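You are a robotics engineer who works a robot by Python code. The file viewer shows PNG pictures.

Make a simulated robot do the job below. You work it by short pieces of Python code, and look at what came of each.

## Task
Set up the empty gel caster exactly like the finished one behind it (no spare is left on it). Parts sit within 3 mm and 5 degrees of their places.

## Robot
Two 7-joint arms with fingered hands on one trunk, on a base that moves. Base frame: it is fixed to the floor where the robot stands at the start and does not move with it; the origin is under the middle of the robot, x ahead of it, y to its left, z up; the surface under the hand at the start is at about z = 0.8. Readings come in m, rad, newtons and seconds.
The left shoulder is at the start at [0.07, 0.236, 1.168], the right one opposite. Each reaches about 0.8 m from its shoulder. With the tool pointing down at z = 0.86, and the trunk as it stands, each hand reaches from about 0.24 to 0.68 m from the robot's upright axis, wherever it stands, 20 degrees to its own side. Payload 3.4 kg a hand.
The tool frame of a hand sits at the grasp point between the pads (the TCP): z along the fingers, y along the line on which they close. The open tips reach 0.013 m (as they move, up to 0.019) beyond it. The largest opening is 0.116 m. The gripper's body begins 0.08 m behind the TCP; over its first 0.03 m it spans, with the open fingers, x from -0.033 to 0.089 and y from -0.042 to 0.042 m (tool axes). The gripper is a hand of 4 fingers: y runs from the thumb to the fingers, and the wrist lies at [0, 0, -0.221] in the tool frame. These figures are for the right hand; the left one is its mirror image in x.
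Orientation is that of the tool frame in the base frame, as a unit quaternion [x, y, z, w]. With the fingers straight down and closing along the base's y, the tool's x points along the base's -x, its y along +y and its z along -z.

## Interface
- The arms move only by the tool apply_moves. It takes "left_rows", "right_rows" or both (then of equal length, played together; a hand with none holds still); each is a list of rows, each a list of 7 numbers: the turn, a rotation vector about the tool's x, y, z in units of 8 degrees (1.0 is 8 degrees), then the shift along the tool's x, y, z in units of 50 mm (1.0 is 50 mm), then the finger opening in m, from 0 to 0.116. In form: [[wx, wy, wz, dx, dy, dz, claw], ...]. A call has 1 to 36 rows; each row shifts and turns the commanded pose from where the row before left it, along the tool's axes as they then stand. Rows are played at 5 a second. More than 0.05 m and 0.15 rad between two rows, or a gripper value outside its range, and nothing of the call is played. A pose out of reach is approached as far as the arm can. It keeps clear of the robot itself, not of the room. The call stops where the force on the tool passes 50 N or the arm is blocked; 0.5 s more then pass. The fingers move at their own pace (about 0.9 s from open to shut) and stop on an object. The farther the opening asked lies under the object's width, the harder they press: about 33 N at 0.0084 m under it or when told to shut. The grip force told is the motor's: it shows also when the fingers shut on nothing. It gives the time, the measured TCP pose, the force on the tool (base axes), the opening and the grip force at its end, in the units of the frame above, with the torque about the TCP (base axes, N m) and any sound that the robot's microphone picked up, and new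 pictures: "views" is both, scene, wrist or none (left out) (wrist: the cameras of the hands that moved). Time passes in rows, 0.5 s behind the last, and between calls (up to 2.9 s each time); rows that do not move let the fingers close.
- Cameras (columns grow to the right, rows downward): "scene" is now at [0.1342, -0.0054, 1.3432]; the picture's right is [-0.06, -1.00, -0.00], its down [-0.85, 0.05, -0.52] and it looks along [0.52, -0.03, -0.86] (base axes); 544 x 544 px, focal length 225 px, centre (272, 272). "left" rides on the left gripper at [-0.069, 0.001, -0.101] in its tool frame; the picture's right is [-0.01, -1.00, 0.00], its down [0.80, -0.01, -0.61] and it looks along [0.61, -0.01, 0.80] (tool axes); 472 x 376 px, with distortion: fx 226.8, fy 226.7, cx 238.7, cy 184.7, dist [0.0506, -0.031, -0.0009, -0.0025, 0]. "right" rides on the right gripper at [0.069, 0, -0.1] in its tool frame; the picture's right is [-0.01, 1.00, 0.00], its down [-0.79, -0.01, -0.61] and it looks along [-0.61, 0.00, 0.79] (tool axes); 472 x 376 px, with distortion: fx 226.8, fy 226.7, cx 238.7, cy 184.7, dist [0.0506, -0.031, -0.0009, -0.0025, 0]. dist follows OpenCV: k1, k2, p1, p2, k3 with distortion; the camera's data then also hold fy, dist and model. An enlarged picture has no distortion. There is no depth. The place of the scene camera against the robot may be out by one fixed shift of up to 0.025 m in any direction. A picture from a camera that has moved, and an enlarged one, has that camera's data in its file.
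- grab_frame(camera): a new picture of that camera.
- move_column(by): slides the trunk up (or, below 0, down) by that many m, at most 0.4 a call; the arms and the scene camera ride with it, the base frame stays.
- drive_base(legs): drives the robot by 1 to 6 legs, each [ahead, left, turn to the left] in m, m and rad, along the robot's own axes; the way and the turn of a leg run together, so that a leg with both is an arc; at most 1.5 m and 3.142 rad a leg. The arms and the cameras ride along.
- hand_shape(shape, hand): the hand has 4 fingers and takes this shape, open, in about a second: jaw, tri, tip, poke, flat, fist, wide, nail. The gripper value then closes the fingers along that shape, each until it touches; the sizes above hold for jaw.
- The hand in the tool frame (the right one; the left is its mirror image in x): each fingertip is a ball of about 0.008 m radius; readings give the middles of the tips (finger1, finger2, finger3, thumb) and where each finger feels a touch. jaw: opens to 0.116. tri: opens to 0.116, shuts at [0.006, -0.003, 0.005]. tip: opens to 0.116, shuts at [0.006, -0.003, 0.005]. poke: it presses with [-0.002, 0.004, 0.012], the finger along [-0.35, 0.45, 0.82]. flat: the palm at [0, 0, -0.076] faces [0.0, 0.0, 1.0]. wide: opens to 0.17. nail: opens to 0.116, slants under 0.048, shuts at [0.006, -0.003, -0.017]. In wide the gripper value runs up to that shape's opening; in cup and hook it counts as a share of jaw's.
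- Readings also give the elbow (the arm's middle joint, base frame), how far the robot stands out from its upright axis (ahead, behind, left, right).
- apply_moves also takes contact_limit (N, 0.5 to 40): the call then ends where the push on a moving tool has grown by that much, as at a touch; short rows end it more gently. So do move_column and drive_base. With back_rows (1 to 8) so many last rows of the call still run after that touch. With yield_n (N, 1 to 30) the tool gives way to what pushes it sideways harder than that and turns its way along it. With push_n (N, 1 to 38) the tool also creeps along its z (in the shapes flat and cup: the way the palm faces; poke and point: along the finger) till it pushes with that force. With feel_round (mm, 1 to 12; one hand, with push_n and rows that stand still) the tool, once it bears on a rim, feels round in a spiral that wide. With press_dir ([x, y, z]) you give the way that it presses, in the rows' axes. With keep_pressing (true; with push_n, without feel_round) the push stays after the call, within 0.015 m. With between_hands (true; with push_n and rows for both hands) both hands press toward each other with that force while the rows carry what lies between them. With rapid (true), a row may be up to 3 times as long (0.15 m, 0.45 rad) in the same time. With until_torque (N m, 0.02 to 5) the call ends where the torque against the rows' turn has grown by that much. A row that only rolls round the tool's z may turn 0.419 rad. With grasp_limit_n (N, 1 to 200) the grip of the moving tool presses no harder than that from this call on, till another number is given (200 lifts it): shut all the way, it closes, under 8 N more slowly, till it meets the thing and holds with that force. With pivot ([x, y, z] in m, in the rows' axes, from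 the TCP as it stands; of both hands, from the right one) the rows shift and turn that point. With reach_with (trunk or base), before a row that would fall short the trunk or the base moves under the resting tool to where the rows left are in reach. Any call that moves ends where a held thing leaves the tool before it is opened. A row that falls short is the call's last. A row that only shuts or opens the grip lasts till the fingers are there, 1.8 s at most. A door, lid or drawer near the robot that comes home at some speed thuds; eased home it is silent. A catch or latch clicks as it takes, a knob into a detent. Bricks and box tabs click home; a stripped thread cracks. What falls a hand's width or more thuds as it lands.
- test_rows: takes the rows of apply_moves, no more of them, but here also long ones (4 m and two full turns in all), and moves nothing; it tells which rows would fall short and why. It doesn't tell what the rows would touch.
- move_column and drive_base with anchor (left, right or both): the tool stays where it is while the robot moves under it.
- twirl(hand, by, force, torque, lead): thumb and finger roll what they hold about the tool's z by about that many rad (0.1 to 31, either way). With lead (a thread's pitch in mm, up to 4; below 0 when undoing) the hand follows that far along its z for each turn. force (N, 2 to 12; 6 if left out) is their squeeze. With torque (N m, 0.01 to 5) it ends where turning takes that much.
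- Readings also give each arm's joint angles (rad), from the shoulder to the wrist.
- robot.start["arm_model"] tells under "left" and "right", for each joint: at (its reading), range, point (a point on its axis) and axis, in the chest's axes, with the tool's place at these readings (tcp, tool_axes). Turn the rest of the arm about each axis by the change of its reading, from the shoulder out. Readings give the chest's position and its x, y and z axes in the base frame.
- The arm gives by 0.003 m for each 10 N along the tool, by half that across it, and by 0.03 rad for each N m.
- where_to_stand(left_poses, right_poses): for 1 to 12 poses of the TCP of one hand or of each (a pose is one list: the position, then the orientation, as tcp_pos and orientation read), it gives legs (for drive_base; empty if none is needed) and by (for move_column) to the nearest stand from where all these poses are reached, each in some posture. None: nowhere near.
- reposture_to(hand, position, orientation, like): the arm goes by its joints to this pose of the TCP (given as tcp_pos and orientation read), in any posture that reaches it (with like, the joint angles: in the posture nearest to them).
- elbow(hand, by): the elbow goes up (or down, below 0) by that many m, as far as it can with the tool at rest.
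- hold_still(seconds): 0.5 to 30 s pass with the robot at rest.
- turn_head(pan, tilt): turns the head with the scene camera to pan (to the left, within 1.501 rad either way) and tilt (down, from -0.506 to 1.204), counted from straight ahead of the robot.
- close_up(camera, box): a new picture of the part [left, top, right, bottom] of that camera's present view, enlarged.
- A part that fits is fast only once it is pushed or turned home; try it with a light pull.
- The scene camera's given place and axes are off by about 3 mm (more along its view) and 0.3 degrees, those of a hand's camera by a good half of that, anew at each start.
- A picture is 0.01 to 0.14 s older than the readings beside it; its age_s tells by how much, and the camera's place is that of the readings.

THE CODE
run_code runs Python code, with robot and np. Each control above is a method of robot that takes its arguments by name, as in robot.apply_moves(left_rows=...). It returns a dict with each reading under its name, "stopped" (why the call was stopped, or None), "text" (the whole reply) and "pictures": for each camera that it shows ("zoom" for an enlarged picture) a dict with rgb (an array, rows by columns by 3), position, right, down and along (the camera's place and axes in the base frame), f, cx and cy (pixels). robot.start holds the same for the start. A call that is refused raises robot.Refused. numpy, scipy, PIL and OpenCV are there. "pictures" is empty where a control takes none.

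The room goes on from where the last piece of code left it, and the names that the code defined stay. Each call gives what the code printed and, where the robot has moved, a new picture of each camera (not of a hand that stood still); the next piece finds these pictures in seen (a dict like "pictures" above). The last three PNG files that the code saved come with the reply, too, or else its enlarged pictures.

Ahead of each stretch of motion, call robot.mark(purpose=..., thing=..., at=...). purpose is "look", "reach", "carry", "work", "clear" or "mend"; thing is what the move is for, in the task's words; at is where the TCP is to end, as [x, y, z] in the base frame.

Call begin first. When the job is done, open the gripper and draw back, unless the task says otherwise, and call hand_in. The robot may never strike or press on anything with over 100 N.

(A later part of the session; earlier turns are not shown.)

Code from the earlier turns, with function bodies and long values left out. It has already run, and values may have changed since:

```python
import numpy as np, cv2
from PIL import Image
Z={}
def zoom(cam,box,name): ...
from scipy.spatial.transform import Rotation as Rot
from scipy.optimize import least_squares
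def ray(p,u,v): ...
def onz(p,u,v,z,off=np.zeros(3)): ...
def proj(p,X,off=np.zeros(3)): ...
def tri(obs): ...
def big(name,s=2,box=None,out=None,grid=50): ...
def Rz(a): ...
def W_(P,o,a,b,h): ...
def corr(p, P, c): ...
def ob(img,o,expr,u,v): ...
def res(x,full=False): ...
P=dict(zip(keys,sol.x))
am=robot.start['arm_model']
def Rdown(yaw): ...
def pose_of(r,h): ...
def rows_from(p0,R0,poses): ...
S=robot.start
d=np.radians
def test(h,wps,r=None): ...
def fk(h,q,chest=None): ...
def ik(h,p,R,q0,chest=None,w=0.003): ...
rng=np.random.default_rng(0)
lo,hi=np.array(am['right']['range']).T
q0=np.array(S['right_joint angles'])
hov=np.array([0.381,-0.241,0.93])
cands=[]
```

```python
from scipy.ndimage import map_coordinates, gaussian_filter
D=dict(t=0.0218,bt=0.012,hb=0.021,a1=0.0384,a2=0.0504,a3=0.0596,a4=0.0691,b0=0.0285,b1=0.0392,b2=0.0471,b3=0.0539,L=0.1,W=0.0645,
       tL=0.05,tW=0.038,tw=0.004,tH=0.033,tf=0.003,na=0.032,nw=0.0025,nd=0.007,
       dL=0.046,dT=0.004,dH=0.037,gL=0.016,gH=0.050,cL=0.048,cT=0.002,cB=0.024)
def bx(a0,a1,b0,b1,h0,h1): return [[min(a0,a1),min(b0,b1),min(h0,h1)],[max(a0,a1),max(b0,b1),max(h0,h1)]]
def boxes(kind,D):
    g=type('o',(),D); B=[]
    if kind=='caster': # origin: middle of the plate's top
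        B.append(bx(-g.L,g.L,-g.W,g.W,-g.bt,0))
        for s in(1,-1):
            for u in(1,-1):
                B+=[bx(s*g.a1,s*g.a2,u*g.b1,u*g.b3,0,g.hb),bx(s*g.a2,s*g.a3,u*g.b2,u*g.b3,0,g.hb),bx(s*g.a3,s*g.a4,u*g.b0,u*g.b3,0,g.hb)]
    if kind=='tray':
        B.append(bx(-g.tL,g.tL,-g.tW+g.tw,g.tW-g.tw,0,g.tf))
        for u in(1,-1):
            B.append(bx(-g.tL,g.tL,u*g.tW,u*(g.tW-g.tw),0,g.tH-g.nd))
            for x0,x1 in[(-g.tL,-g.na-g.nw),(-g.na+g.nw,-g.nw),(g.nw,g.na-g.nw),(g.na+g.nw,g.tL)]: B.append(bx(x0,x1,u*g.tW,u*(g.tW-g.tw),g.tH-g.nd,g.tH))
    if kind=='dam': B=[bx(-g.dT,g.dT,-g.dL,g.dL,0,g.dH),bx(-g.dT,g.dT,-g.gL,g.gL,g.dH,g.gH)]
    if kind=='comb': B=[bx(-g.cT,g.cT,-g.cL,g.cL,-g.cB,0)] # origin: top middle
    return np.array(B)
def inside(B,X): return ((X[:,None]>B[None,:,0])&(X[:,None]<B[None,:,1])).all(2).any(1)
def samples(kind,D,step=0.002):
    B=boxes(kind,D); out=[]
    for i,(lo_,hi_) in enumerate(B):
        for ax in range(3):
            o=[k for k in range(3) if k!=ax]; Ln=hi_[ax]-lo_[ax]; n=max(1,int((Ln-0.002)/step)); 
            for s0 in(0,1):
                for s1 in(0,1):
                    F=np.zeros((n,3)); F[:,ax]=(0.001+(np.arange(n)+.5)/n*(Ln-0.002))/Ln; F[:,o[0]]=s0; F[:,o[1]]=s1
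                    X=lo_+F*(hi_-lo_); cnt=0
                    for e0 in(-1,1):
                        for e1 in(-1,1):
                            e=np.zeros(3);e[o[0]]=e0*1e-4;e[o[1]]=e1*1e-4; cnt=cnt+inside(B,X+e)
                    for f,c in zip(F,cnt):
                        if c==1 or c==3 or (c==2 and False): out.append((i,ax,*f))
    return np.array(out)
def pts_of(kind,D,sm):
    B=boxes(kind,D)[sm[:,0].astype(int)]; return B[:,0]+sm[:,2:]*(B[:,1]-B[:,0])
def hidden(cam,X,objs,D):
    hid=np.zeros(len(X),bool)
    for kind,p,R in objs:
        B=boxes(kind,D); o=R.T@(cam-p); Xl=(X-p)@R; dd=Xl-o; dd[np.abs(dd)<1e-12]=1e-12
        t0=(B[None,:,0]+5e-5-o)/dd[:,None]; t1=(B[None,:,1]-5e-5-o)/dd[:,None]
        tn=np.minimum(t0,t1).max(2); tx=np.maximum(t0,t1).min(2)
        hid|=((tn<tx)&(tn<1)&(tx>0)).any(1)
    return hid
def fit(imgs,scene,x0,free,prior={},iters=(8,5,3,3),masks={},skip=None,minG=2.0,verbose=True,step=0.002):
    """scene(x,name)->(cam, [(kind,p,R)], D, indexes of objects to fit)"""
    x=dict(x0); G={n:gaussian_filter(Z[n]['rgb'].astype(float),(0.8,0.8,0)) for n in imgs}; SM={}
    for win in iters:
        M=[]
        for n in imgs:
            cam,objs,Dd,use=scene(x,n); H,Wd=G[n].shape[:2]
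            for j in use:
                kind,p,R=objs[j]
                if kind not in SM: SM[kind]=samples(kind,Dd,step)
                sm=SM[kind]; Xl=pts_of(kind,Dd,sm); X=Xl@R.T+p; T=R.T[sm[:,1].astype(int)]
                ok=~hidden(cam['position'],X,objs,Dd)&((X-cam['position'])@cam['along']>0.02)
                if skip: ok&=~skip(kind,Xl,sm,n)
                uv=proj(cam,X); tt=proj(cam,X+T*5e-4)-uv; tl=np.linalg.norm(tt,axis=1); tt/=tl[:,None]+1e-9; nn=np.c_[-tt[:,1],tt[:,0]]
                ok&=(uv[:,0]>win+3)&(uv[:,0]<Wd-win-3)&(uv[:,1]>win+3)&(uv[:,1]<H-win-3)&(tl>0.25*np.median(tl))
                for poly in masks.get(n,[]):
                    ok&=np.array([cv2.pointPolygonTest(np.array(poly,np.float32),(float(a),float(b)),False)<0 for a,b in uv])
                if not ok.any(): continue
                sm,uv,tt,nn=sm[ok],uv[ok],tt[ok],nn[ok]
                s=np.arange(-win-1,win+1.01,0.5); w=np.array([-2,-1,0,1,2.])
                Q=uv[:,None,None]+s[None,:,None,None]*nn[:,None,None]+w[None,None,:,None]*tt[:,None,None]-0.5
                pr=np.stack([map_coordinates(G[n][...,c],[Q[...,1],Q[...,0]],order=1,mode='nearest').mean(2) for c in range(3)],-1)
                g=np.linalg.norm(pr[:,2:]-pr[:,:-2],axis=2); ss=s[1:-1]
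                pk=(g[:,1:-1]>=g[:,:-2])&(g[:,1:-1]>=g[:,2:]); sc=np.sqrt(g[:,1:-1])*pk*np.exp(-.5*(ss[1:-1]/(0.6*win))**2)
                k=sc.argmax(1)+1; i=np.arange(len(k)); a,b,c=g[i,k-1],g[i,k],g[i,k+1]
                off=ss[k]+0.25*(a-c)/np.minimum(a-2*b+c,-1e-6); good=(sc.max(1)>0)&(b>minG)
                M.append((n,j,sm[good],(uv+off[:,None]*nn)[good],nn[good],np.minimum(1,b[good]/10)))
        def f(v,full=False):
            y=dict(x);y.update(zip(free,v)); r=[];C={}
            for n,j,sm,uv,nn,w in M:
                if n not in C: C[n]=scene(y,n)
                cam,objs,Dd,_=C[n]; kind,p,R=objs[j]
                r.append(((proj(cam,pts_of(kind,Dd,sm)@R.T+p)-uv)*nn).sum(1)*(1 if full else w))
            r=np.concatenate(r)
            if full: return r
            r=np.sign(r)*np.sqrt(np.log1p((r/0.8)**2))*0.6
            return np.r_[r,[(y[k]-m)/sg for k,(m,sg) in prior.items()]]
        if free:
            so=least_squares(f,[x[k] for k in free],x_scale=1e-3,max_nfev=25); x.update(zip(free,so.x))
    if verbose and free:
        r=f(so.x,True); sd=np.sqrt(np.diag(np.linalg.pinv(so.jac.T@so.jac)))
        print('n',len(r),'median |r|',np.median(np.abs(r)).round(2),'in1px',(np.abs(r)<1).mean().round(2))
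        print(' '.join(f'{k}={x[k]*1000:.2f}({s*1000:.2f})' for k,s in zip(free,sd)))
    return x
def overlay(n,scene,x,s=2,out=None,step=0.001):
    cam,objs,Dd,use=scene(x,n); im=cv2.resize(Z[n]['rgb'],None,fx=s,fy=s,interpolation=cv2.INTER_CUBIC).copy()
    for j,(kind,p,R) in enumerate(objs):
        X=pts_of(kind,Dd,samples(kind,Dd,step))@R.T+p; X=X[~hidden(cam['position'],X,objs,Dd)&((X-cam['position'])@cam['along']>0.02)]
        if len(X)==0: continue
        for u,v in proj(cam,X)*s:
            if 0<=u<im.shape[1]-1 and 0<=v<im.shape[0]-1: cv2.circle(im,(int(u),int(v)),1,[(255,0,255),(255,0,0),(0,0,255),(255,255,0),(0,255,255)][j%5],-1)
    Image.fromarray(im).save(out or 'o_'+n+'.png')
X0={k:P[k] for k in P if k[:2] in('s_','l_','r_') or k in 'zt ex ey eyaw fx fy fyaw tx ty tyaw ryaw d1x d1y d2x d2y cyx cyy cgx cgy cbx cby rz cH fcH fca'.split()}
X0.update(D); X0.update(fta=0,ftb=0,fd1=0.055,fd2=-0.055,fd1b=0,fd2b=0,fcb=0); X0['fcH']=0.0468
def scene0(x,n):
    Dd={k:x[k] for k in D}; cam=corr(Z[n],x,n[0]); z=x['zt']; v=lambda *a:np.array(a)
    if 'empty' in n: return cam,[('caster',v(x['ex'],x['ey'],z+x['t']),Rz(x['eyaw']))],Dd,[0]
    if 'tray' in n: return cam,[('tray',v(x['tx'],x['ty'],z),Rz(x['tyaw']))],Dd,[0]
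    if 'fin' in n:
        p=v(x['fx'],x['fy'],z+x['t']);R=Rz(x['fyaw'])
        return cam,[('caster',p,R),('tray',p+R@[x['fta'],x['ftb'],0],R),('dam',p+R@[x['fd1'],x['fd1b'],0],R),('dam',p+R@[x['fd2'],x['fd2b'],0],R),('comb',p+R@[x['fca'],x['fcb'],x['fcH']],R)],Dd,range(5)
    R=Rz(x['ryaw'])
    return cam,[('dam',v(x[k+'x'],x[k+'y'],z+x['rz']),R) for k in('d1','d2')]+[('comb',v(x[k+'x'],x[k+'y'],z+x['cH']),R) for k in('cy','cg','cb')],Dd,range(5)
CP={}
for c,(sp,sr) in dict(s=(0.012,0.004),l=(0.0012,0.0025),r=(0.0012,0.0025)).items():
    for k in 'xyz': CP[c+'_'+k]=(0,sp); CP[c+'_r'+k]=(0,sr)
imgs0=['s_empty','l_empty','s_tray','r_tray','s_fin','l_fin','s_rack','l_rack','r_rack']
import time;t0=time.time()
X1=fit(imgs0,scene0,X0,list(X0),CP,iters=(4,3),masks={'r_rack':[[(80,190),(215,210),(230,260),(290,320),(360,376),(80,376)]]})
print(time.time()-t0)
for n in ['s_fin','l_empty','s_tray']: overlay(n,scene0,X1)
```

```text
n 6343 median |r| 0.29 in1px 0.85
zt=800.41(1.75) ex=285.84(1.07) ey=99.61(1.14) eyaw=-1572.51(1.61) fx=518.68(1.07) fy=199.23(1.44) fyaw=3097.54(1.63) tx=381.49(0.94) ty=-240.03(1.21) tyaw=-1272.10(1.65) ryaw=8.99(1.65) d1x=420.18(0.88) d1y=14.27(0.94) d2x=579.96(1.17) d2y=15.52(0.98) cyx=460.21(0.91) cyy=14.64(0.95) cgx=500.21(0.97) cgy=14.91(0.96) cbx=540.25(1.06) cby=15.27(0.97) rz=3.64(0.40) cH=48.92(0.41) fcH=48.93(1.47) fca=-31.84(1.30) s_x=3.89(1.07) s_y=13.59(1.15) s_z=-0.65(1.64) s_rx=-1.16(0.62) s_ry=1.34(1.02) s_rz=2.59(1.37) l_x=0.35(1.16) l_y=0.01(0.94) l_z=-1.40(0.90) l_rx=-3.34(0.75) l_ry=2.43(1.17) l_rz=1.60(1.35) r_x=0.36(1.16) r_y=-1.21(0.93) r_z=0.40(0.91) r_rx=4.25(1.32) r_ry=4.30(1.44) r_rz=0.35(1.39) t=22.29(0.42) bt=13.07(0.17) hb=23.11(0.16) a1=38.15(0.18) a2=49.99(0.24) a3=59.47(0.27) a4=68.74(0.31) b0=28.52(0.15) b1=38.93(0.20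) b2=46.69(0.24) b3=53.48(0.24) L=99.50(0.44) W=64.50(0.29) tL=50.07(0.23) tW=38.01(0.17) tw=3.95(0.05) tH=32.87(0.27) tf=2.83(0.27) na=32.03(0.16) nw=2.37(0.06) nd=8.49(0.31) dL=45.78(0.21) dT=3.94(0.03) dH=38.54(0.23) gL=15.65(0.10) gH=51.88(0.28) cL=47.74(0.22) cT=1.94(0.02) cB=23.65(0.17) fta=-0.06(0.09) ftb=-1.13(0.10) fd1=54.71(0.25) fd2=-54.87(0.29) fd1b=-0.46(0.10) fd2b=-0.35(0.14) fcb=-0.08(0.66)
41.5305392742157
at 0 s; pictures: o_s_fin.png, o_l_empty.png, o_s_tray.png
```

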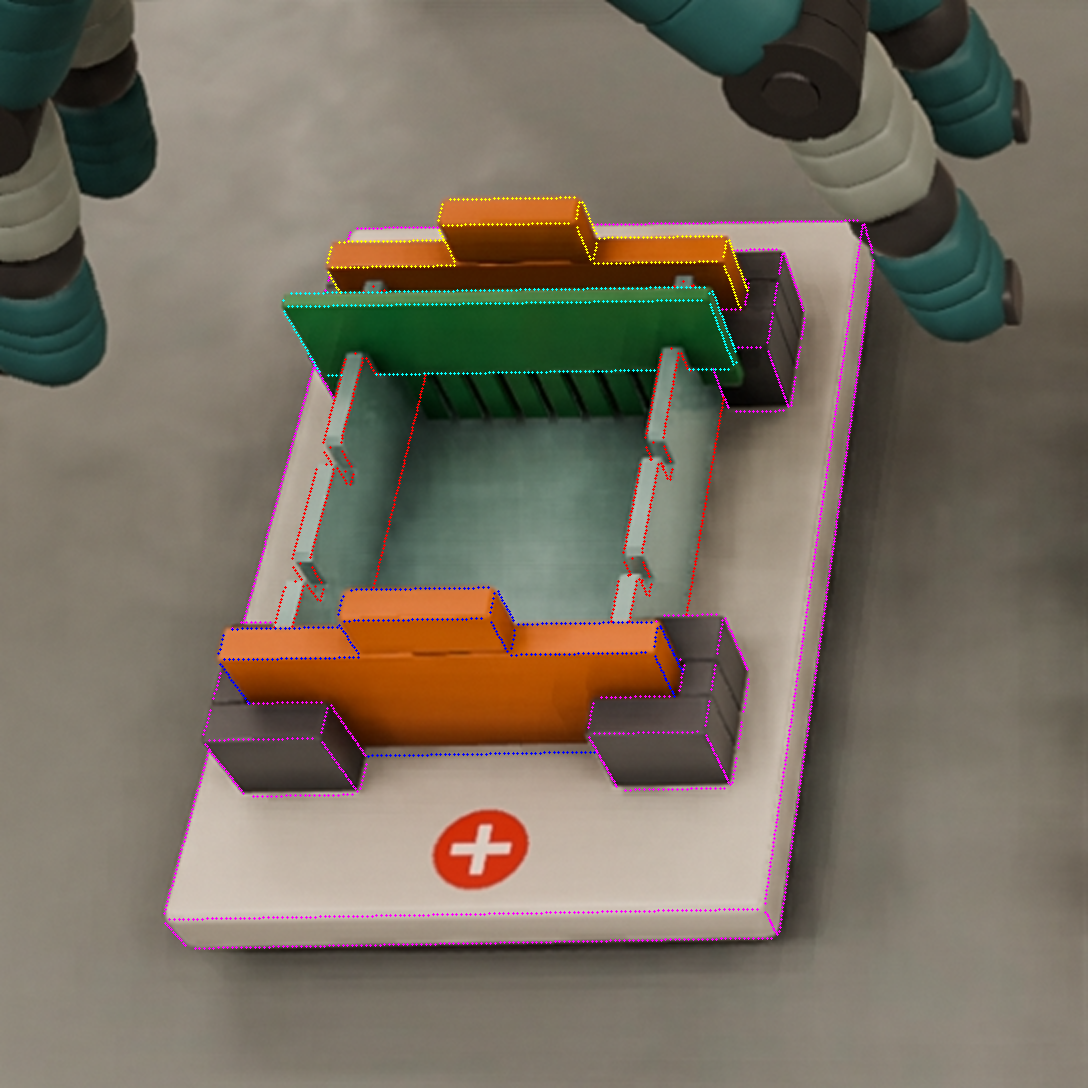

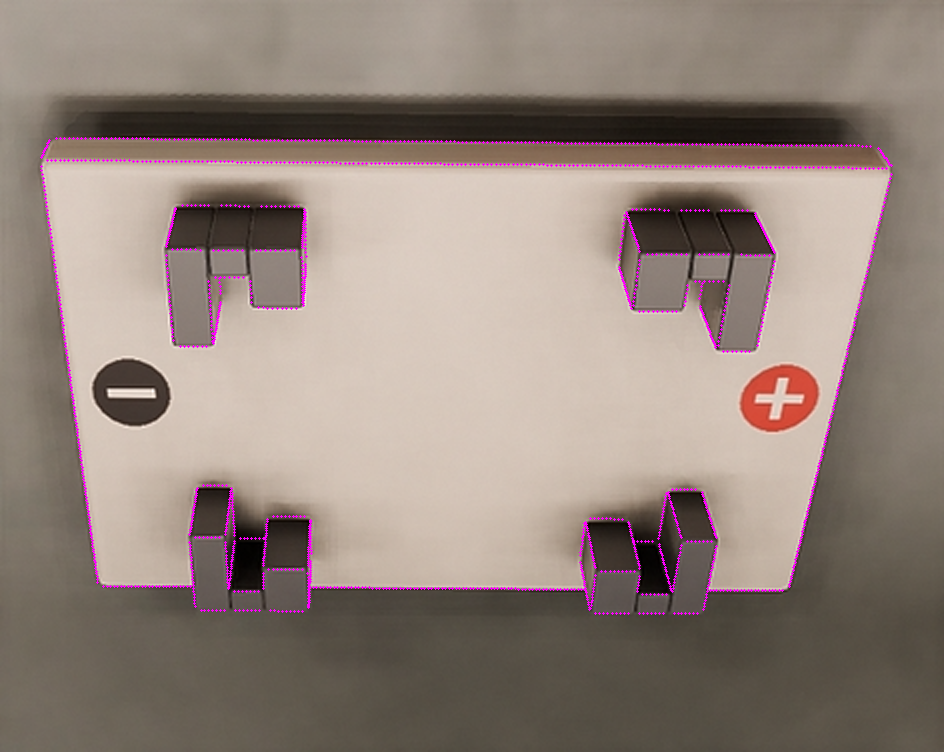

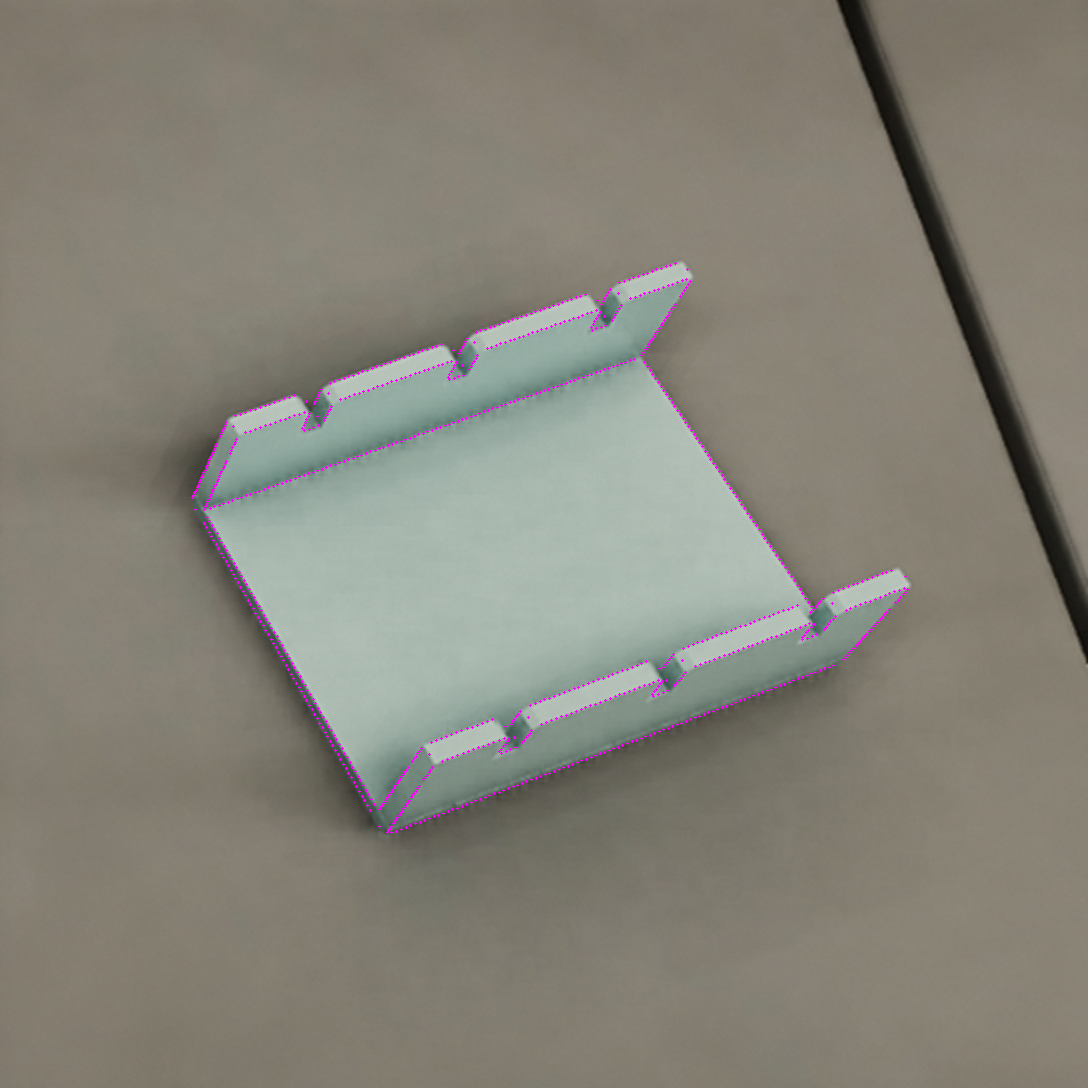

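```python
LAST=S
def show(r,h):
    global LAST; LAST=r
    p,R=pose_of(r,h)
    print('stopped:',r['stopped'],'| t',r['t'],'\n pos',p,'yaw',np.degrees(np.arctan2(R[1,1],R[0,1])).round(2),'z-axis',R[:,2].round(4))
    for k in r:
        if k.startswith(h) and not k.endswith(('tcp_pos','orientation')): print(' ',k,r[k])
        elif not k.startswith(('left','right')) and k not in('stopped','text','t','pictures','trunk travel left (down, up)','stands out','chest axes','head pan, tilt','arm_model'): print(' ',k,r[k])
tyaw=X1['tyaw']+np.pi/2
hov=[X1['tx'],X1['ty'],0.915]
robot.mark(purpose='reach',thing='gel tray',at=[X1['tx'],X1['ty'],0.829])
r=robot.reposture_to(hand='right',position=[float(a) for a in hov],orientation=[float(a) for a in Rot.from_matrix(Rdown(tyaw)).as_quat()],like=[1.3,1.2,-1.35,2.21,1.48,-1.61,0.71])
show(r,'right'); print(r['text'])
```

```text
stopped: None | t 3.6 
 pos [ 0.3823 -0.2392  0.9144] yaw 16.99 z-axis [-0.0016  0.0012 -1.    ]
  right_ft_force [0.5, -0.2, 1.4]
  right_ft_torque [0.01, 0.01, 0.0]
  right_finger_gap 0.1161
  right_finger_force 0.2
  right_shape jaw
  right_fingertips [[0.0188, 0.0655, 0.0054], [-0.019, 0.0659, 0.0052], [-0.0194, -0.0661, 0.0055], [0.0191, -0.0664, 0.0051]]
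  right_joint angles [1.225, 1.192, -1.3, 2.213, 1.44, -1.604, 0.705]
  right_elbow [0.1922, -0.4805, 1.1309]
  robot x, y, heading [-0.0009, 0.0036, 0.002]
  chest position [0.0033, -0.0014, 1.1659]
t: 3.6
left_tcp_pos: [0.4166, 0.1241, 1.0389]
left_orientation: [0.0, 1.0, 0.0, 0.0]
left_ft_force: [-0.3, 0.8, 0.3]
left_ft_torque: [0.01, -0.02, -0.01]
left_finger_gap: 0.1156
left_finger_force: 0.1
left_shape: jaw
left_fingertips: [[-0.019, 0.066, 0.0047], [0.0191, 0.0662, 0.0047], [0.0184, -0.0662, 0.0044], [-0.0196, -0.0658, 0.0048]]
left_joint angles: [1.609, 0.716, -1.316, 1.943, -1.44, 1.82, -0.323]
left_elbow: [0.2931, 0.3948, 1.1846]
right_tcp_pos: [0.3823, -0.2392, 0.9144]
right_orientation: [0.595, 0.804, 0.0, -0.001]
right_ft_force: [0.5, -0.2, 1.4]
right_ft_torque: [0.01, 0.01, 0.0]
right_finger_gap: 0.1161
right_finger_force: 0.2
right_shape: jaw
right_fingertips: [[0.0188, 0.0655, 0.0054], [-0.019, 0.0659, 0.0052], [-0.0194, -0.0661, 0.0055], [0.0191, -0.0664, 0.0051]]
right_joint angles: [1.225, 1.192, -1.3, 2.213, 1.44, -1.604, 0.705]
right_elbow: [0.1922, -0.4805, 1.1309]
trunk travel left (down, up): [-0.675, 0.265]
robot x, y, heading: [-0.0009, 0.0036, 0.002]
stands out: [0.513, 0.263, 0.46, 0.548]
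chest position: [0.0033, -0.0014, 1.1659]
chest axes: [[1.0, 0.0, -0.0025], [0.0, 1.0, 0.0005], [0.0025, -0.0005, 1.0]]
head pan, tilt: [-0.061, 1.026]
at 4 s; pictures: scene, right
```

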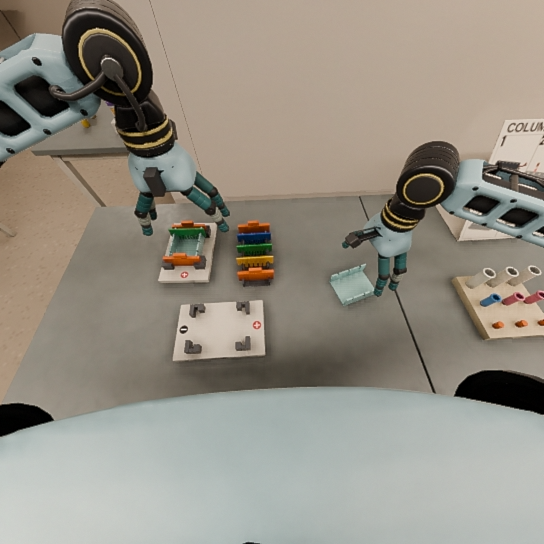

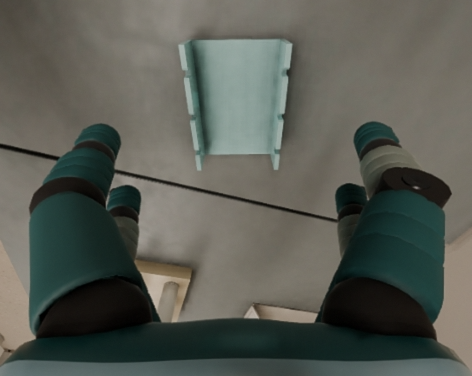

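```python
def zq(cam,box,name):
    r=robot.close_up(camera=cam,box=box); Z[name]=r['pictures']['zoom']; return Z[name]
zq('right',[140,25,335,180],'r_tray2')
fr=['zt','tx','ty','tyaw']+[k for k in CP if k[0]=='r']+['tL','tW','tw','tH','tf','na','nw','nd']
pri={k:v for k,v in CP.items() if k[0]=='r'}
X2=fit(['r_tray','r_tray2','s_tray'],scene0,X1,fr+['s_x','s_y','s_z'],{**pri,'s_x':(X1['s_x'],.001),'s_y':(X1['s_y'],.001),'s_z':(X1['s_z'],.0015)},iters=(10,5,3))
overlay('r_tray2',scene0,X2)
test('right',[((0.3815,-0.24,0.829),17),((0.3815,-0.24,0.89),17),((0.33,-0.07,0.9),8),((0.286,0.1,0.89),0),((0.286,0.1,0.852),0),((0.286,0.1,0.92),0),((0.33,-0.2,0.98),0)],LAST)
```

```text
n 1425 median |r| 0.22 in1px 0.93
zt=804.79(1.08) tx=382.13(0.18) ty=-239.61(0.16) tyaw=-1272.80(0.84) r_x=0.97(0.43) r_rx=2.85(1.40) r_y=-0.69(0.64) r_ry=2.80(1.40) r_z=0.36(0.74) r_rz=2.12(1.14) tL=49.78(0.09) tW=37.90(0.07) tw=3.95(0.04) tH=30.43(0.26) tf=0.72(0.25) na=31.90(0.09) nw=2.46(0.06) nd=9.50(0.29) s_x=4.28(0.35) s_y=12.06(0.55) s_z=0.15(0.98)
right [((0.3815, -0.24, 0.829), 17), ((0.3815, -0.24, 0.89), 17), ((0.33, -0.07, 0.9), 8), ((0.286, 0.1, 0.89), 0), ((0.286, 0.1, 0.852), 0), ((0.286, 0.1, 0.92), 0), ((0.33, -0.2, 0.98), 0)] 
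  -> every row is in reach
right fingertips at the last pose, as now bent (base frame): [[0.395, -0.182, 0.976], [0.395, -0.22, 0.976], [0.263, -0.22, 0.975], [0.263, -0.182, 0.975]]
at 4 s; pictures: scene, o_r_tray2.png
```

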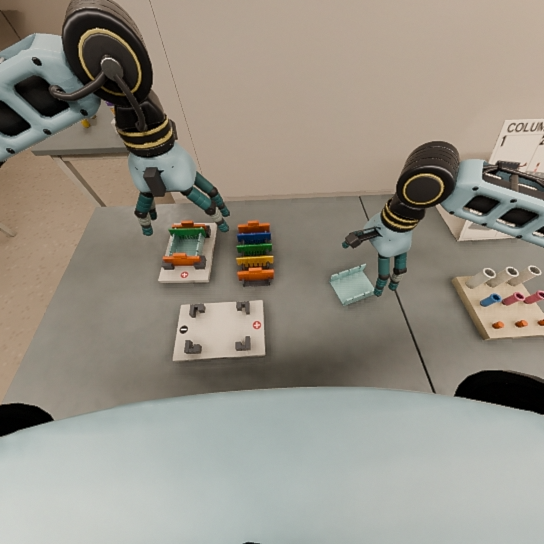

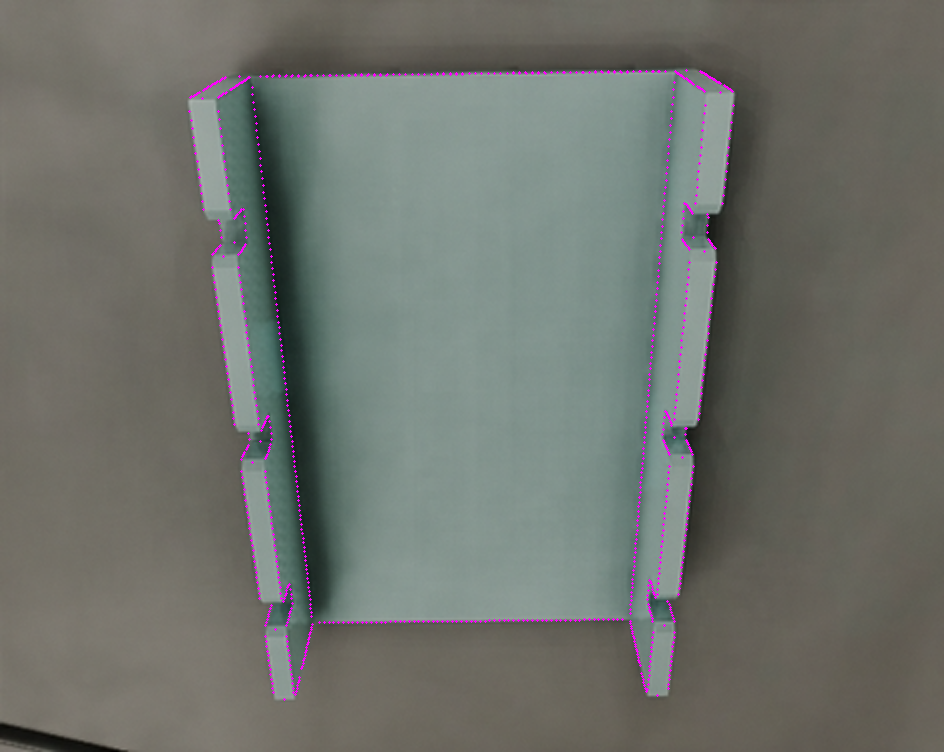

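```python
def smooth_path(pts,rad=0.04,n=30):
    pts=[np.array(p,float) for p in pts]; out=[pts[0]]
    for i in range(1,len(pts)-1):
        a,b,c=pts[i-1],pts[i],pts[i+1]; la,lc=np.linalg.norm(b-a),np.linalg.norm(c-b)
        rr=rad[i-1] if np.ndim(rad) else rad
        ra=min(rr,la*(0.95 if i==1 else 0.5)); rc=min(rr,lc*(0.95 if i==len(pts)-2 else 0.5))
        s0=b+(a-b)/la*ra; s1=b+(c-b)/lc*rc
        for t in np.linspace(0,1,n): out.append((1-t)**2*s0+2*t*(1-t)*b+t*t*s1)
    out.append(pts[-1]); out=np.array(out); s=np.r_[0,np.cumsum(np.linalg.norm(np.diff(out,axis=0),axis=1))]
    return out,s
def sstep(u,a,b): t=np.clip((u-a)/(b-a),0,1); return t*t*(3-2*t)
def plan(h,pts,R1,g0,g1,n,rad=0.04,rot=(0,1),grip=(0,1),r=None,ramp=0.3):
    p0,R0=pose_of(r or LAST,h); C,s=smooth_path([p0]+list(pts),rad)
    tt=(np.arange(n)+.5)/n; v=np.sin(np.pi/2*np.clip(np.minimum(tt,1-tt)/ramp,0,1)) if ramp else np.ones(n); u=np.cumsum(v)/v.sum()
    w=Rot.from_matrix(R0.T@R1).as_rotvec(); poses=[]
    for a in u:
        p=np.array([np.interp(a*s[-1],s,C[:,k]) for k in range(3)])
        fr_=np.clip((a-rot[0])/(rot[1]-rot[0]),0,1); fr_=0.5*fr_+0.5*sstep(a,*rot)
        poses.append((p,R0@Rot.from_rotvec(w*fr_).as_matrix(),g0+(g1-g0)*np.clip((a-grip[0])/(grip[1]-grip[0]),0,1)))
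    rows=rows_from(p0,R0,poses); A=np.array(rows)
    print('rows',n,'max step mm',(np.linalg.norm(A[:,3:6],axis=1).max()*50).round(1),'max turn rad',(np.linalg.norm(A[:,:3],axis=1).max()*d(8)).round(3))
    return rows,poses
tp=[X2['tx'],X2['ty'],0.831]
rows,_=plan('right',[tp],Rdown(X2['tyaw']+np.pi/2),0.116,0.094,6)
rows+=[[0,0,0,0,0,0,0.0]]
robot.mark(purpose='reach',thing='gel tray',at=[float(a) for a in tp])
r=robot.apply_moves(right_rows=rows,grasp_limit_n=12); show(r,'right')
```

```text
rows 6 max step mm 17.5 max turn rad 0.001
stopped: None | t 6.6 
 pos [ 0.382  -0.24    0.8326] yaw 16.99 z-axis [-0.0016  0.0012 -1.    ]
  right_ft_force [-1.0, 0.3, 0.7]
  right_ft_torque [-0.03, -0.02, -0.05]
  right_finger_gap 0.0707
  right_finger_force 12.0
  right_shape jaw
  right_fingertips [[0.0194, 0.0434, 0.0046], [-0.0193, 0.0446, 0.0053], [-0.0192, -0.0432, 0.005], [0.019, -0.0426, 0.0047]]
  right_touch [[0.0187, 0.0379, 0.0052], [-0.0197, 0.0379, 0.0051], [-0.0193, -0.038, 0.0052], [0.019, -0.0379, 0.0056]]
  right_joint angles [1.077, 1.152, -1.421, 2.131, 1.241, -1.419, 0.693]
  right_elbow [0.1961, -0.4741, 1.1096]
  right joints allow a turn about the tool's z of [2.269, -3.665]
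  robot x, y, heading [-0.0009, 0.0036, 0.002]
  chest position [0.0034, -0.0009, 1.1703]
at 7 s; pictures: scene, right
```

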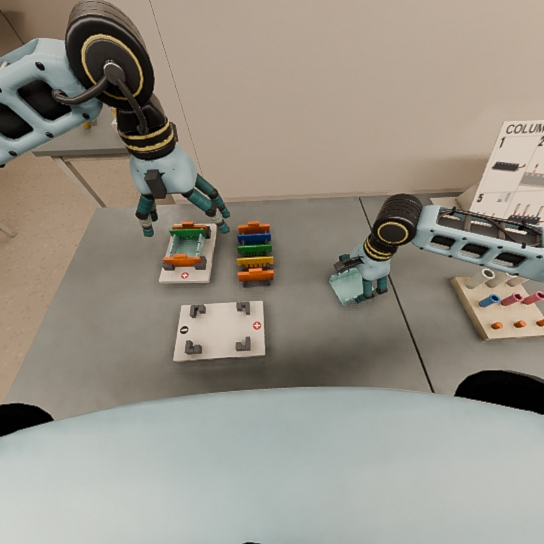

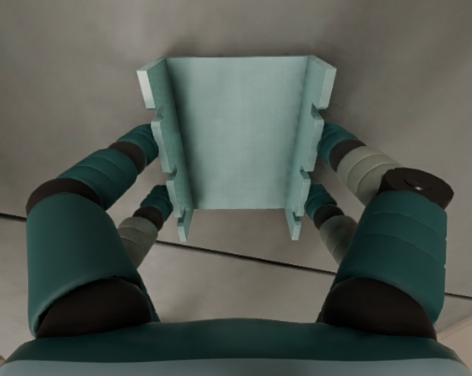

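```python
zq('right',[120,45,356,250],'r_tray3'); G_tray=LAST
ce=np.array([X2['ex'],X2['ey']]); cyaw=X2['eyaw']+np.pi/2
p0,_=pose_of(LAST,'right')
tgt=[ce[0],ce[1],0.886]
rows,poses=plan('right',[[p0[0],p0[1],0.895],[0.30,-0.06,0.905],[ce[0],ce[1],0.90],tgt],Rdown(cyaw),0,0,18,rad=[0.045,0.08,0.04],rot=(0.08,0.8))
t=robot.test_rows(right_rows=rows); print(t['text'])
if 'every row is in reach' in t['text']:
    robot.mark(purpose='carry',thing='gel tray',at=[float(ce[0]),float(ce[1]),0.854])
    r=robot.apply_moves(right_rows=rows); show(r,'right')
```

```text
rows 18 max step mm 29.1 max turn rad 0.037
every row is in reach
right fingertips at the last pose, as now bent (base frame): [[0.328, 0.118, 0.879], [0.328, 0.08, 0.879], [0.241, 0.08, 0.879], [0.241, 0.118, 0.878]]
stopped: None | t 11.4 
 pos [0.2843 0.0994 0.8845] yaw 0.32 z-axis [-0.0014 -0.0042 -1.    ]
  right_ft_force [0.3, 0.4, -0.7]
  right_ft_torque [0.0, 0.03, -0.04]
  right_finger_gap 0.0704
  right_finger_force 12.2
  right_shape jaw
  right_fingertips [[0.0195, 0.0434, 0.0043], [-0.0193, 0.0446, 0.0053], [-0.0192, -0.0432, 0.005], [0.019, -0.0426, 0.0047]]
  right_touch [[0.0194, 0.0382, 0.0045], [-0.0195, 0.0381, 0.005], [-0.0188, -0.0379, 0.0052], [0.0185, -0.0379, 0.0049]]
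  right_joint angles [1.189, -0.026, -1.503, 1.82, 1.213, -1.737, 1.798]
  right_elbow [0.323, -0.1996, 1.0699]
  right joints allow a turn about the tool's z of [1.222, -4.712]
  robot x, y, heading [-0.0009, 0.0036, 0.002]
  chest position [0.0023, 0.0008, 1.1672]
at 11 s; pictures: scene, right, 028_zoom.png
```

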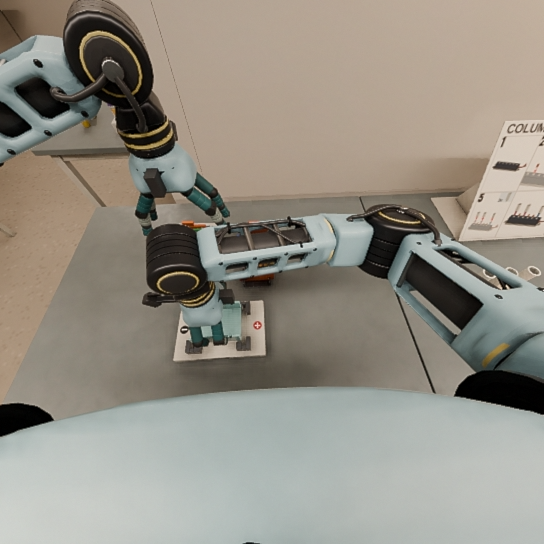

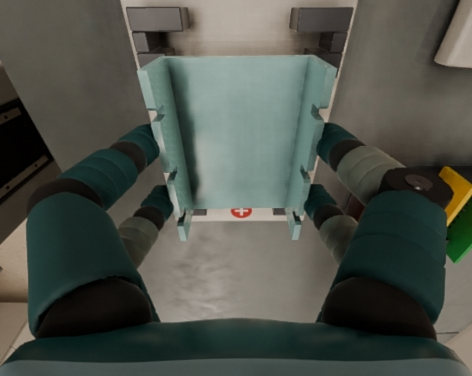

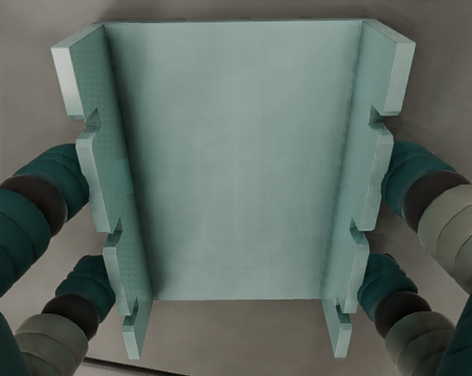

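```python
r=robot.hold_still(seconds=0.5); show(r,'right')
zq('right',[90,0,390,245],'r_h1'); zq('left',[180,100,330,220],'l_h1'); zq('scene',[165,280,275,390],'s_h1')
big('r_h1');big('l_h1');big('s_h1')
```

```text
stopped: None | t 11.9 
 pos [0.2843 0.0993 0.8846] yaw 0.32 z-axis [-0.0014 -0.0042 -1.    ]
  right_ft_force [-0.4, 0.2, -0.4]
  right_mean force [0.08, 0.16, -0.26]
  right_ft_torque [0.0, -0.02, 0.0]
  right_finger_gap 0.0704
  right_finger_force 12.3
  right_shape jaw
  right_fingertips [[0.0195, 0.0434, 0.0043], [-0.0193, 0.0446, 0.0053], [-0.0192, -0.0432, 0.005], [0.019, -0.0426, 0.0047]]
  right_touch [[0.0188, 0.038, 0.005], [-0.0197, 0.0384, 0.0052], [-0.0194, -0.038, 0.0051], [0.0185, -0.0382, 0.0041]]
  right_joint angles [1.189, -0.024, -1.503, 1.82, 1.213, -1.737, 1.798]
  right_elbow [0.324, -0.1995, 1.0667]
  robot x, y, heading [-0.0009, 0.0036, 0.002]
  chest position [0.0023, 0.0008, 1.1672]
at 12 s; pictures: scene, b_r_h1.png, b_l_h1.png, b_s_h1.png
```

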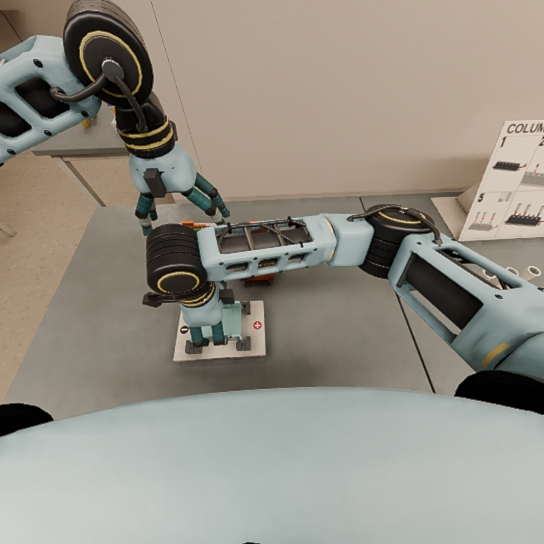

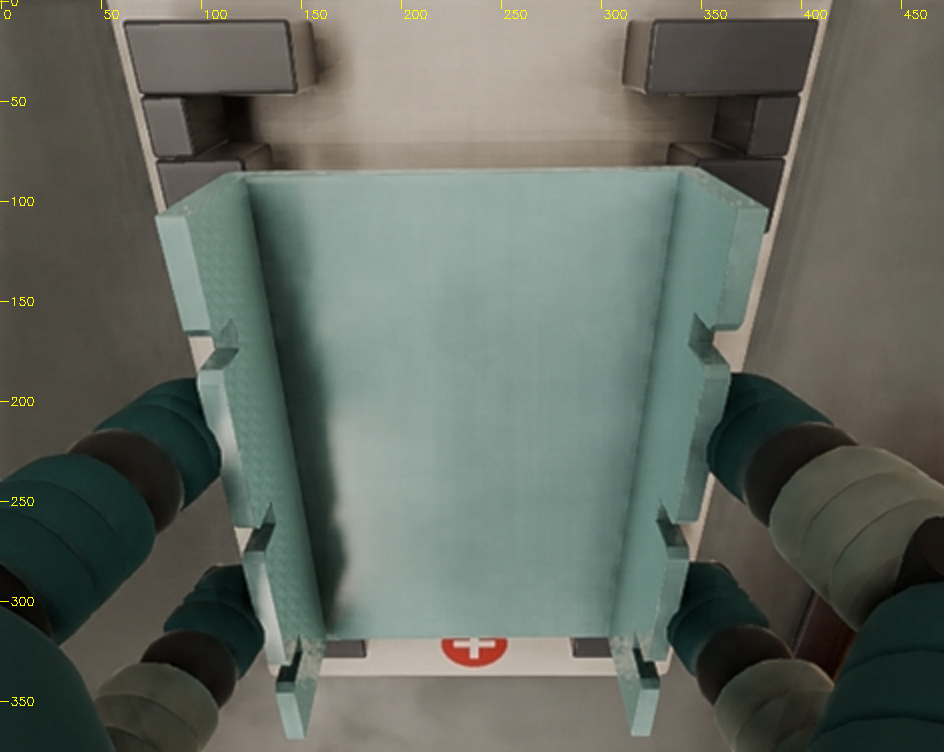

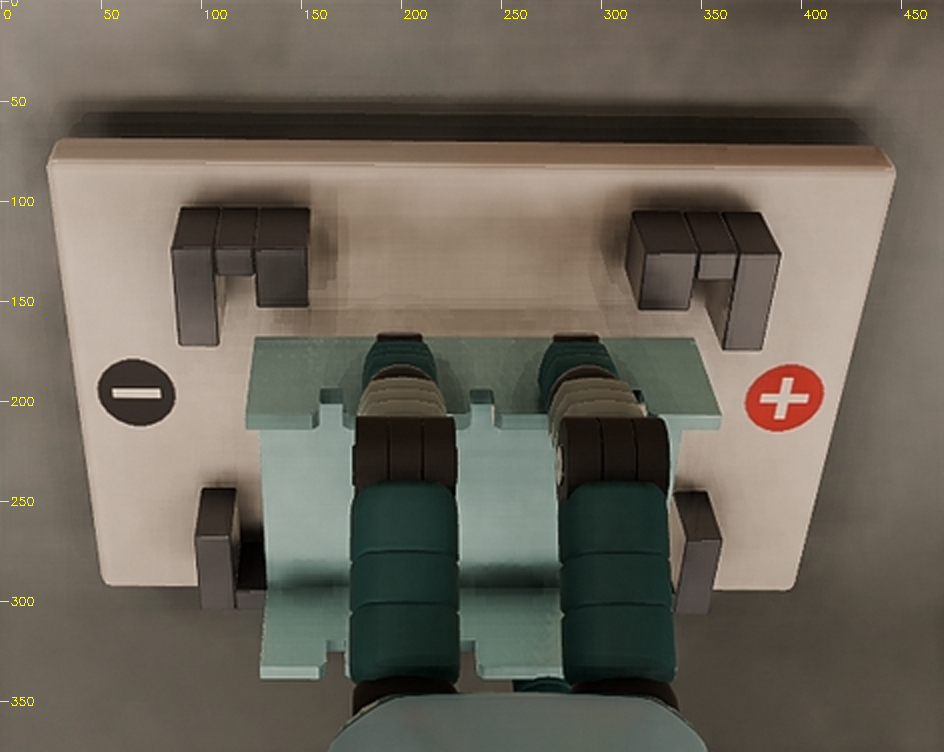

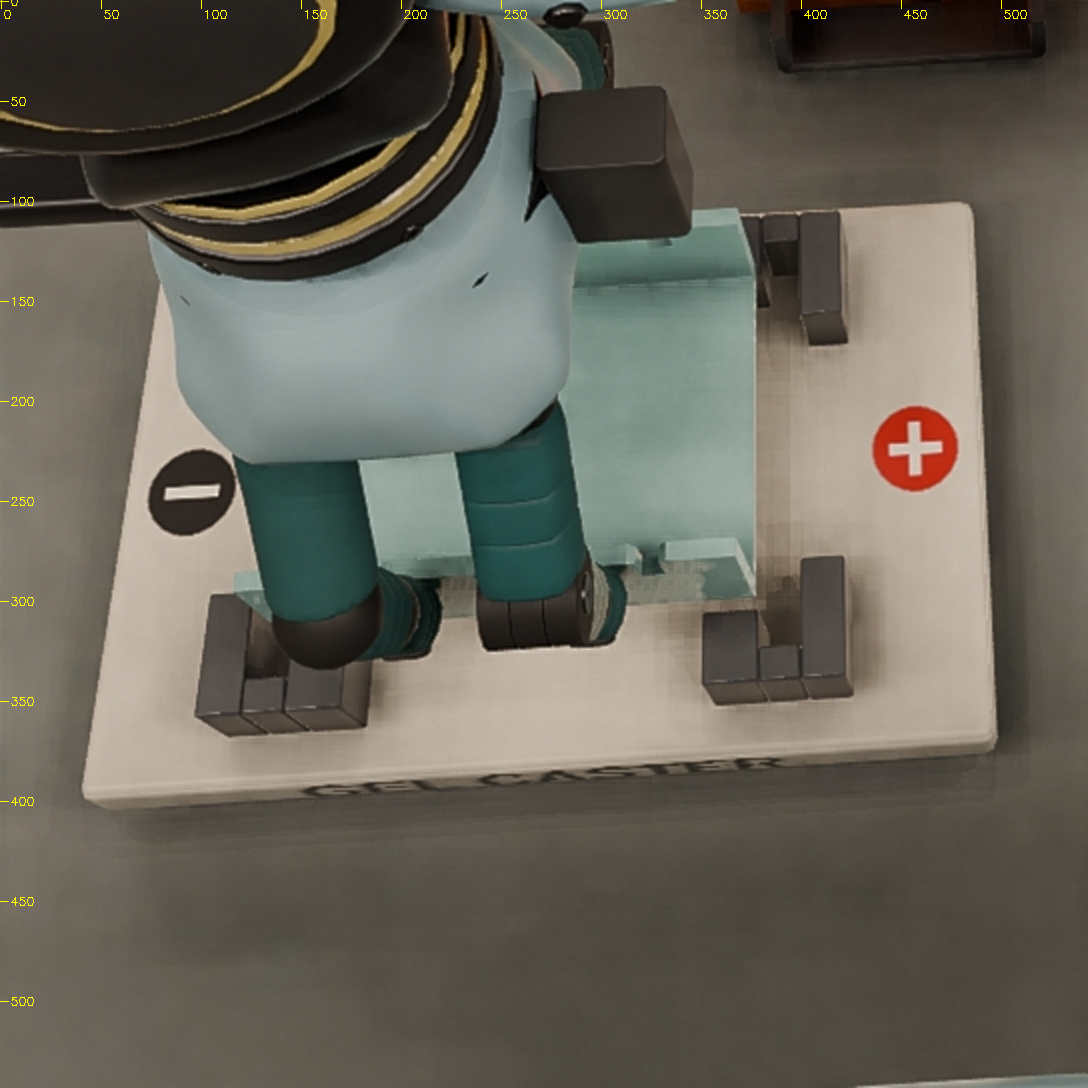

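```python
VIEW={}; MASK={}
def opose(x,k): return np.array([x[k+'.x'],x[k+'.y'],x[k+'.z']]), Rot.from_rotvec([x[k+'.rx'],x[k+'.ry'],0]).as_matrix()@Rz(x[k+'.yaw'])
def setpose(x,k,p,yaw,rx=0,ry=0): x.update({k+'.x':p[0],k+'.y':p[1],k+'.z':p[2],k+'.yaw':yaw,k+'.rx':rx,k+'.ry':ry})
def pk(k,which='x y z yaw rx ry'): return [k+'.'+a for a in which.split()]
def ck(g): return [g+'_'+a for a in('x','y','z','rx','ry','rz')]
def addview(x,n,objs,grp=None,mask=None,use=None):
    grp=grp or n; VIEW[n]=(objs,grp,use)
    for k in ck(grp): x.setdefault(k,0.)
    if mask: MASK[n]=[[(a/2,b/2) for a,b in poly] for poly in mask]
def scene1(x,n):
    objs,grp,use=VIEW[n]; cam=corr(corr(Z[n],x,n[0]),x,grp)
    return cam,[(kind,*opose(x,k)) for kind,k in objs],{k:x[k] for k in D},(range(len(objs)) if use is None else use)
def gp(groups,sp=0.0006,sr=0.001):
    o={}
    for g in groups:
        for k in ck(g): o[k]=(0,sr if '_r' in k[-3:] else sp)
    return o
def rel(x,k,base='C'):
    p,R=opose(x,k);c,Rc=opose(x,base); return Rc.T@(p-c), Rot.from_matrix(Rc.T@R).as_rotvec()
def skipb(kind,Xl,sm,n):  # edges that lie on a support are unreliable (contact shadow)
    if kind=='tray' and n in('r_tray','r_tray2','s_tray','r_tray3'): return Xl[:,2]<1e-4
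    if kind=='caster': return Xl[:,2]<1e-4
    return np.zeros(len(Xl),bool)
def skipc(kind,Xl,sm,n):
    if kind=='caster': return (Xl[:,2]<-1e-3)|((np.abs(Xl[:,2])<1e-4)&(sm[:,0]>0))
    return skipb(kind,Xl,sm,n)
X=dict(X2); X.update(tH=0.033,tf=0.003,nd=0.009)
setpose(X,'C',[X['ex'],X['ey'],0.8245],X['eyaw']); X['hb']=0.022
setpose(X,'T0',[X['tx'],X['ty'],0.8022],X['tyaw']); setpose(X,'T1',[0.2843,0.0993,0.8542],-np.pi/2+d(.3))
addview(X,'l_empty',[('caster','C')]);addview(X,'s_empty',[('caster','C')],'g_s0');addview(X,'s_tray',[('tray','T0')],'g_s0');addview(X,'r_tray',[('tray','T0')]);addview(X,'r_tray2',[('tray','T0')])
CT=[('caster','C'),('tray','T1')]
addview(X,'r_h1',CT,mask=[[(0,370),(195,370),(222,470),(160,560),(250,560),(268,660),(220,752),(0,752)],[(944,365),(735,365),(706,460),(790,560),(690,560),(666,650),(720,752),(944,752)]])
addview(X,'l_h1',CT,mask=[[(360,328),(440,328),(466,430),(466,690),(555,690),(535,328),(610,328),(678,420),(682,690),(720,752),(320,752),(345,690),(345,420)]])
addview(X,'s_h1',CT,mask=[[(0,0),(700,0),(700,245),(582,250),(580,420),(600,555),(635,590),(625,655),(475,655),(450,465),(365,468),(385,560),(448,580),(440,665),(270,675),(265,590),(228,470),(170,400),(140,235),(0,235)]])
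ims=['l_empty','s_empty','s_tray','r_tray','r_tray2','r_h1','l_h1','s_h1']; grps=sorted({VIEW[n][1] for n in ims})
dims='hb a1 a2 a3 a4 b0 b1 b2 b3 L W tL tW tw tH na nw nd'.split()
pri={**CP,**gp(grps),'T1.rx':(0,0.01),'T1.ry':(0,0.01)}
X=fit(ims,scene1,X,pk('C','x y z yaw')+pk('T1','x y z yaw'),{},iters=(10,6),masks=MASK,skip=skipc,step=0.003)
X=fit(ims,scene1,X,pk('C','x y z yaw')+pk('T0','x y z yaw')+pk('T1')+list(CP)+list(gp(grps))+dims,pri,iters=(5,3,3),masks=MASK,skip=skipc,step=0.003)
print('tray in caster',[a.round(4) for a in rel(X,'T1')])
for n in ['r_h1','l_h1','s_h1']: overlay(n,scene1,X)
```

```text
n 3173 median |r| 0.66 in1px 0.61
C.x=287.00(0.03) C.y=99.39(0.03) C.z=823.81(0.08) C.yaw=-1571.89(0.49) T1.x=285.26(0.05) T1.y=99.38(0.07) T1.z=854.92(0.11) T1.yaw=-1563.62(1.40)
n 3140 median |r| 0.2 in1px 0.9
C.x=286.15(0.71) C.y=100.04(0.68) C.z=821.94(1.11) C.yaw=-1571.27(1.46) T0.x=382.21(0.63) T0.y=-239.76(0.69) T0.z=800.31(1.19) T0.yaw=-1272.18(1.63) T1.x=285.01(0.72) T1.y=99.84(0.68) T1.z=854.53(1.06) T1.yaw=-1563.89(1.73) T1.rx=-1.33(2.38) T1.ry=1.34(2.11) s_x=5.23(1.02) s_rx=1.91(1.66) s_y=14.80(1.20) s_ry=-1.75(1.38) s_z=-1.41(1.28) s_rz=2.33(1.47) l_x=-0.17(0.75) l_rx=-0.78(1.41) l_y=0.67(0.82) l_ry=2.47(1.37) l_z=-1.52(0.83) l_rz=0.82(1.36) r_x=0.98(0.67) r_rx=1.21(1.25) r_y=-1.44(0.76) r_ry=2.31(1.45) r_z=0.86(0.81) r_rz=1.40(1.45) g_s0_x=0.03(0.49) g_s0_y=-0.05(0.50) g_s0_z=-0.04(0.47) g_s0_rx=-0.01(0.85) g_s0_ry=0.05(0.84) g_s0_rz=0.11(0.81) l_empty_x=0.03(0.46) l_empty_y=0.05(0.46) l_empty_z=-0.63(0.43) l_empty_rx=0.14(0.89) l_empty_ry=0.13(0.87) l_empty_rz=-0.27(0.82) l_h1_x=-0.07(0.45) l_h1_y=0.12(0.46) l_h1_z=0.25(0.43) l_h1_rx=-0.26(0.89) l_h1_ry=0.26(0.86) l_h1_rz=0.40(0.82) r_h1_x=0.08(0.49) r_h1_y=0.20(0.54) r_h1_z=0.11(0.50) r_h1_rx=-0.12(0.91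) r_h1_ry=-0.09(0.91) r_h1_rz=0.14(0.88) r_tray_x=0.02(0.55) r_tray_y=-0.17(0.50) r_tray_z=-0.18(0.51) r_tray_rx=0.06(0.95) r_tray_ry=0.48(0.93) r_tray_rz=-0.29(0.87) r_tray2_x=0.15(0.47) r_tray2_y=-0.39(0.47) r_tray2_z=0.29(0.50) r_tray2_rx=0.25(0.94) r_tray2_ry=-0.02(0.92) r_tray2_rz=0.37(0.89) s_h1_x=-0.02(0.49) s_h1_y=0.08(0.50) s_h1_z=0.04(0.47) s_h1_rx=0.13(0.86) s_h1_ry=-0.15(0.84) s_h1_rz=0.03(0.81) hb=23.80(0.15) a1=38.17(0.11) a2=50.11(0.14) a3=59.44(0.15) a4=68.89(0.16) b0=28.49(0.12) b1=39.01(0.14) b2=46.95(0.17) b3=53.65(0.14) L=99.93(0.23) W=64.73(0.15) tL=50.02(0.12) tW=38.09(0.09) tw=3.92(0.04) tH=32.77(0.16) na=32.03(0.10) nw=2.47(0.06) nd=9.72(0.25)
tray in caster [array([ 0.0002, -0.0011,  0.0326]), array([-0.0013, -0.0013,  0.0074])]
at 12 s; pictures: o_r_h1.png, o_l_h1.png, o_s_h1.png
```

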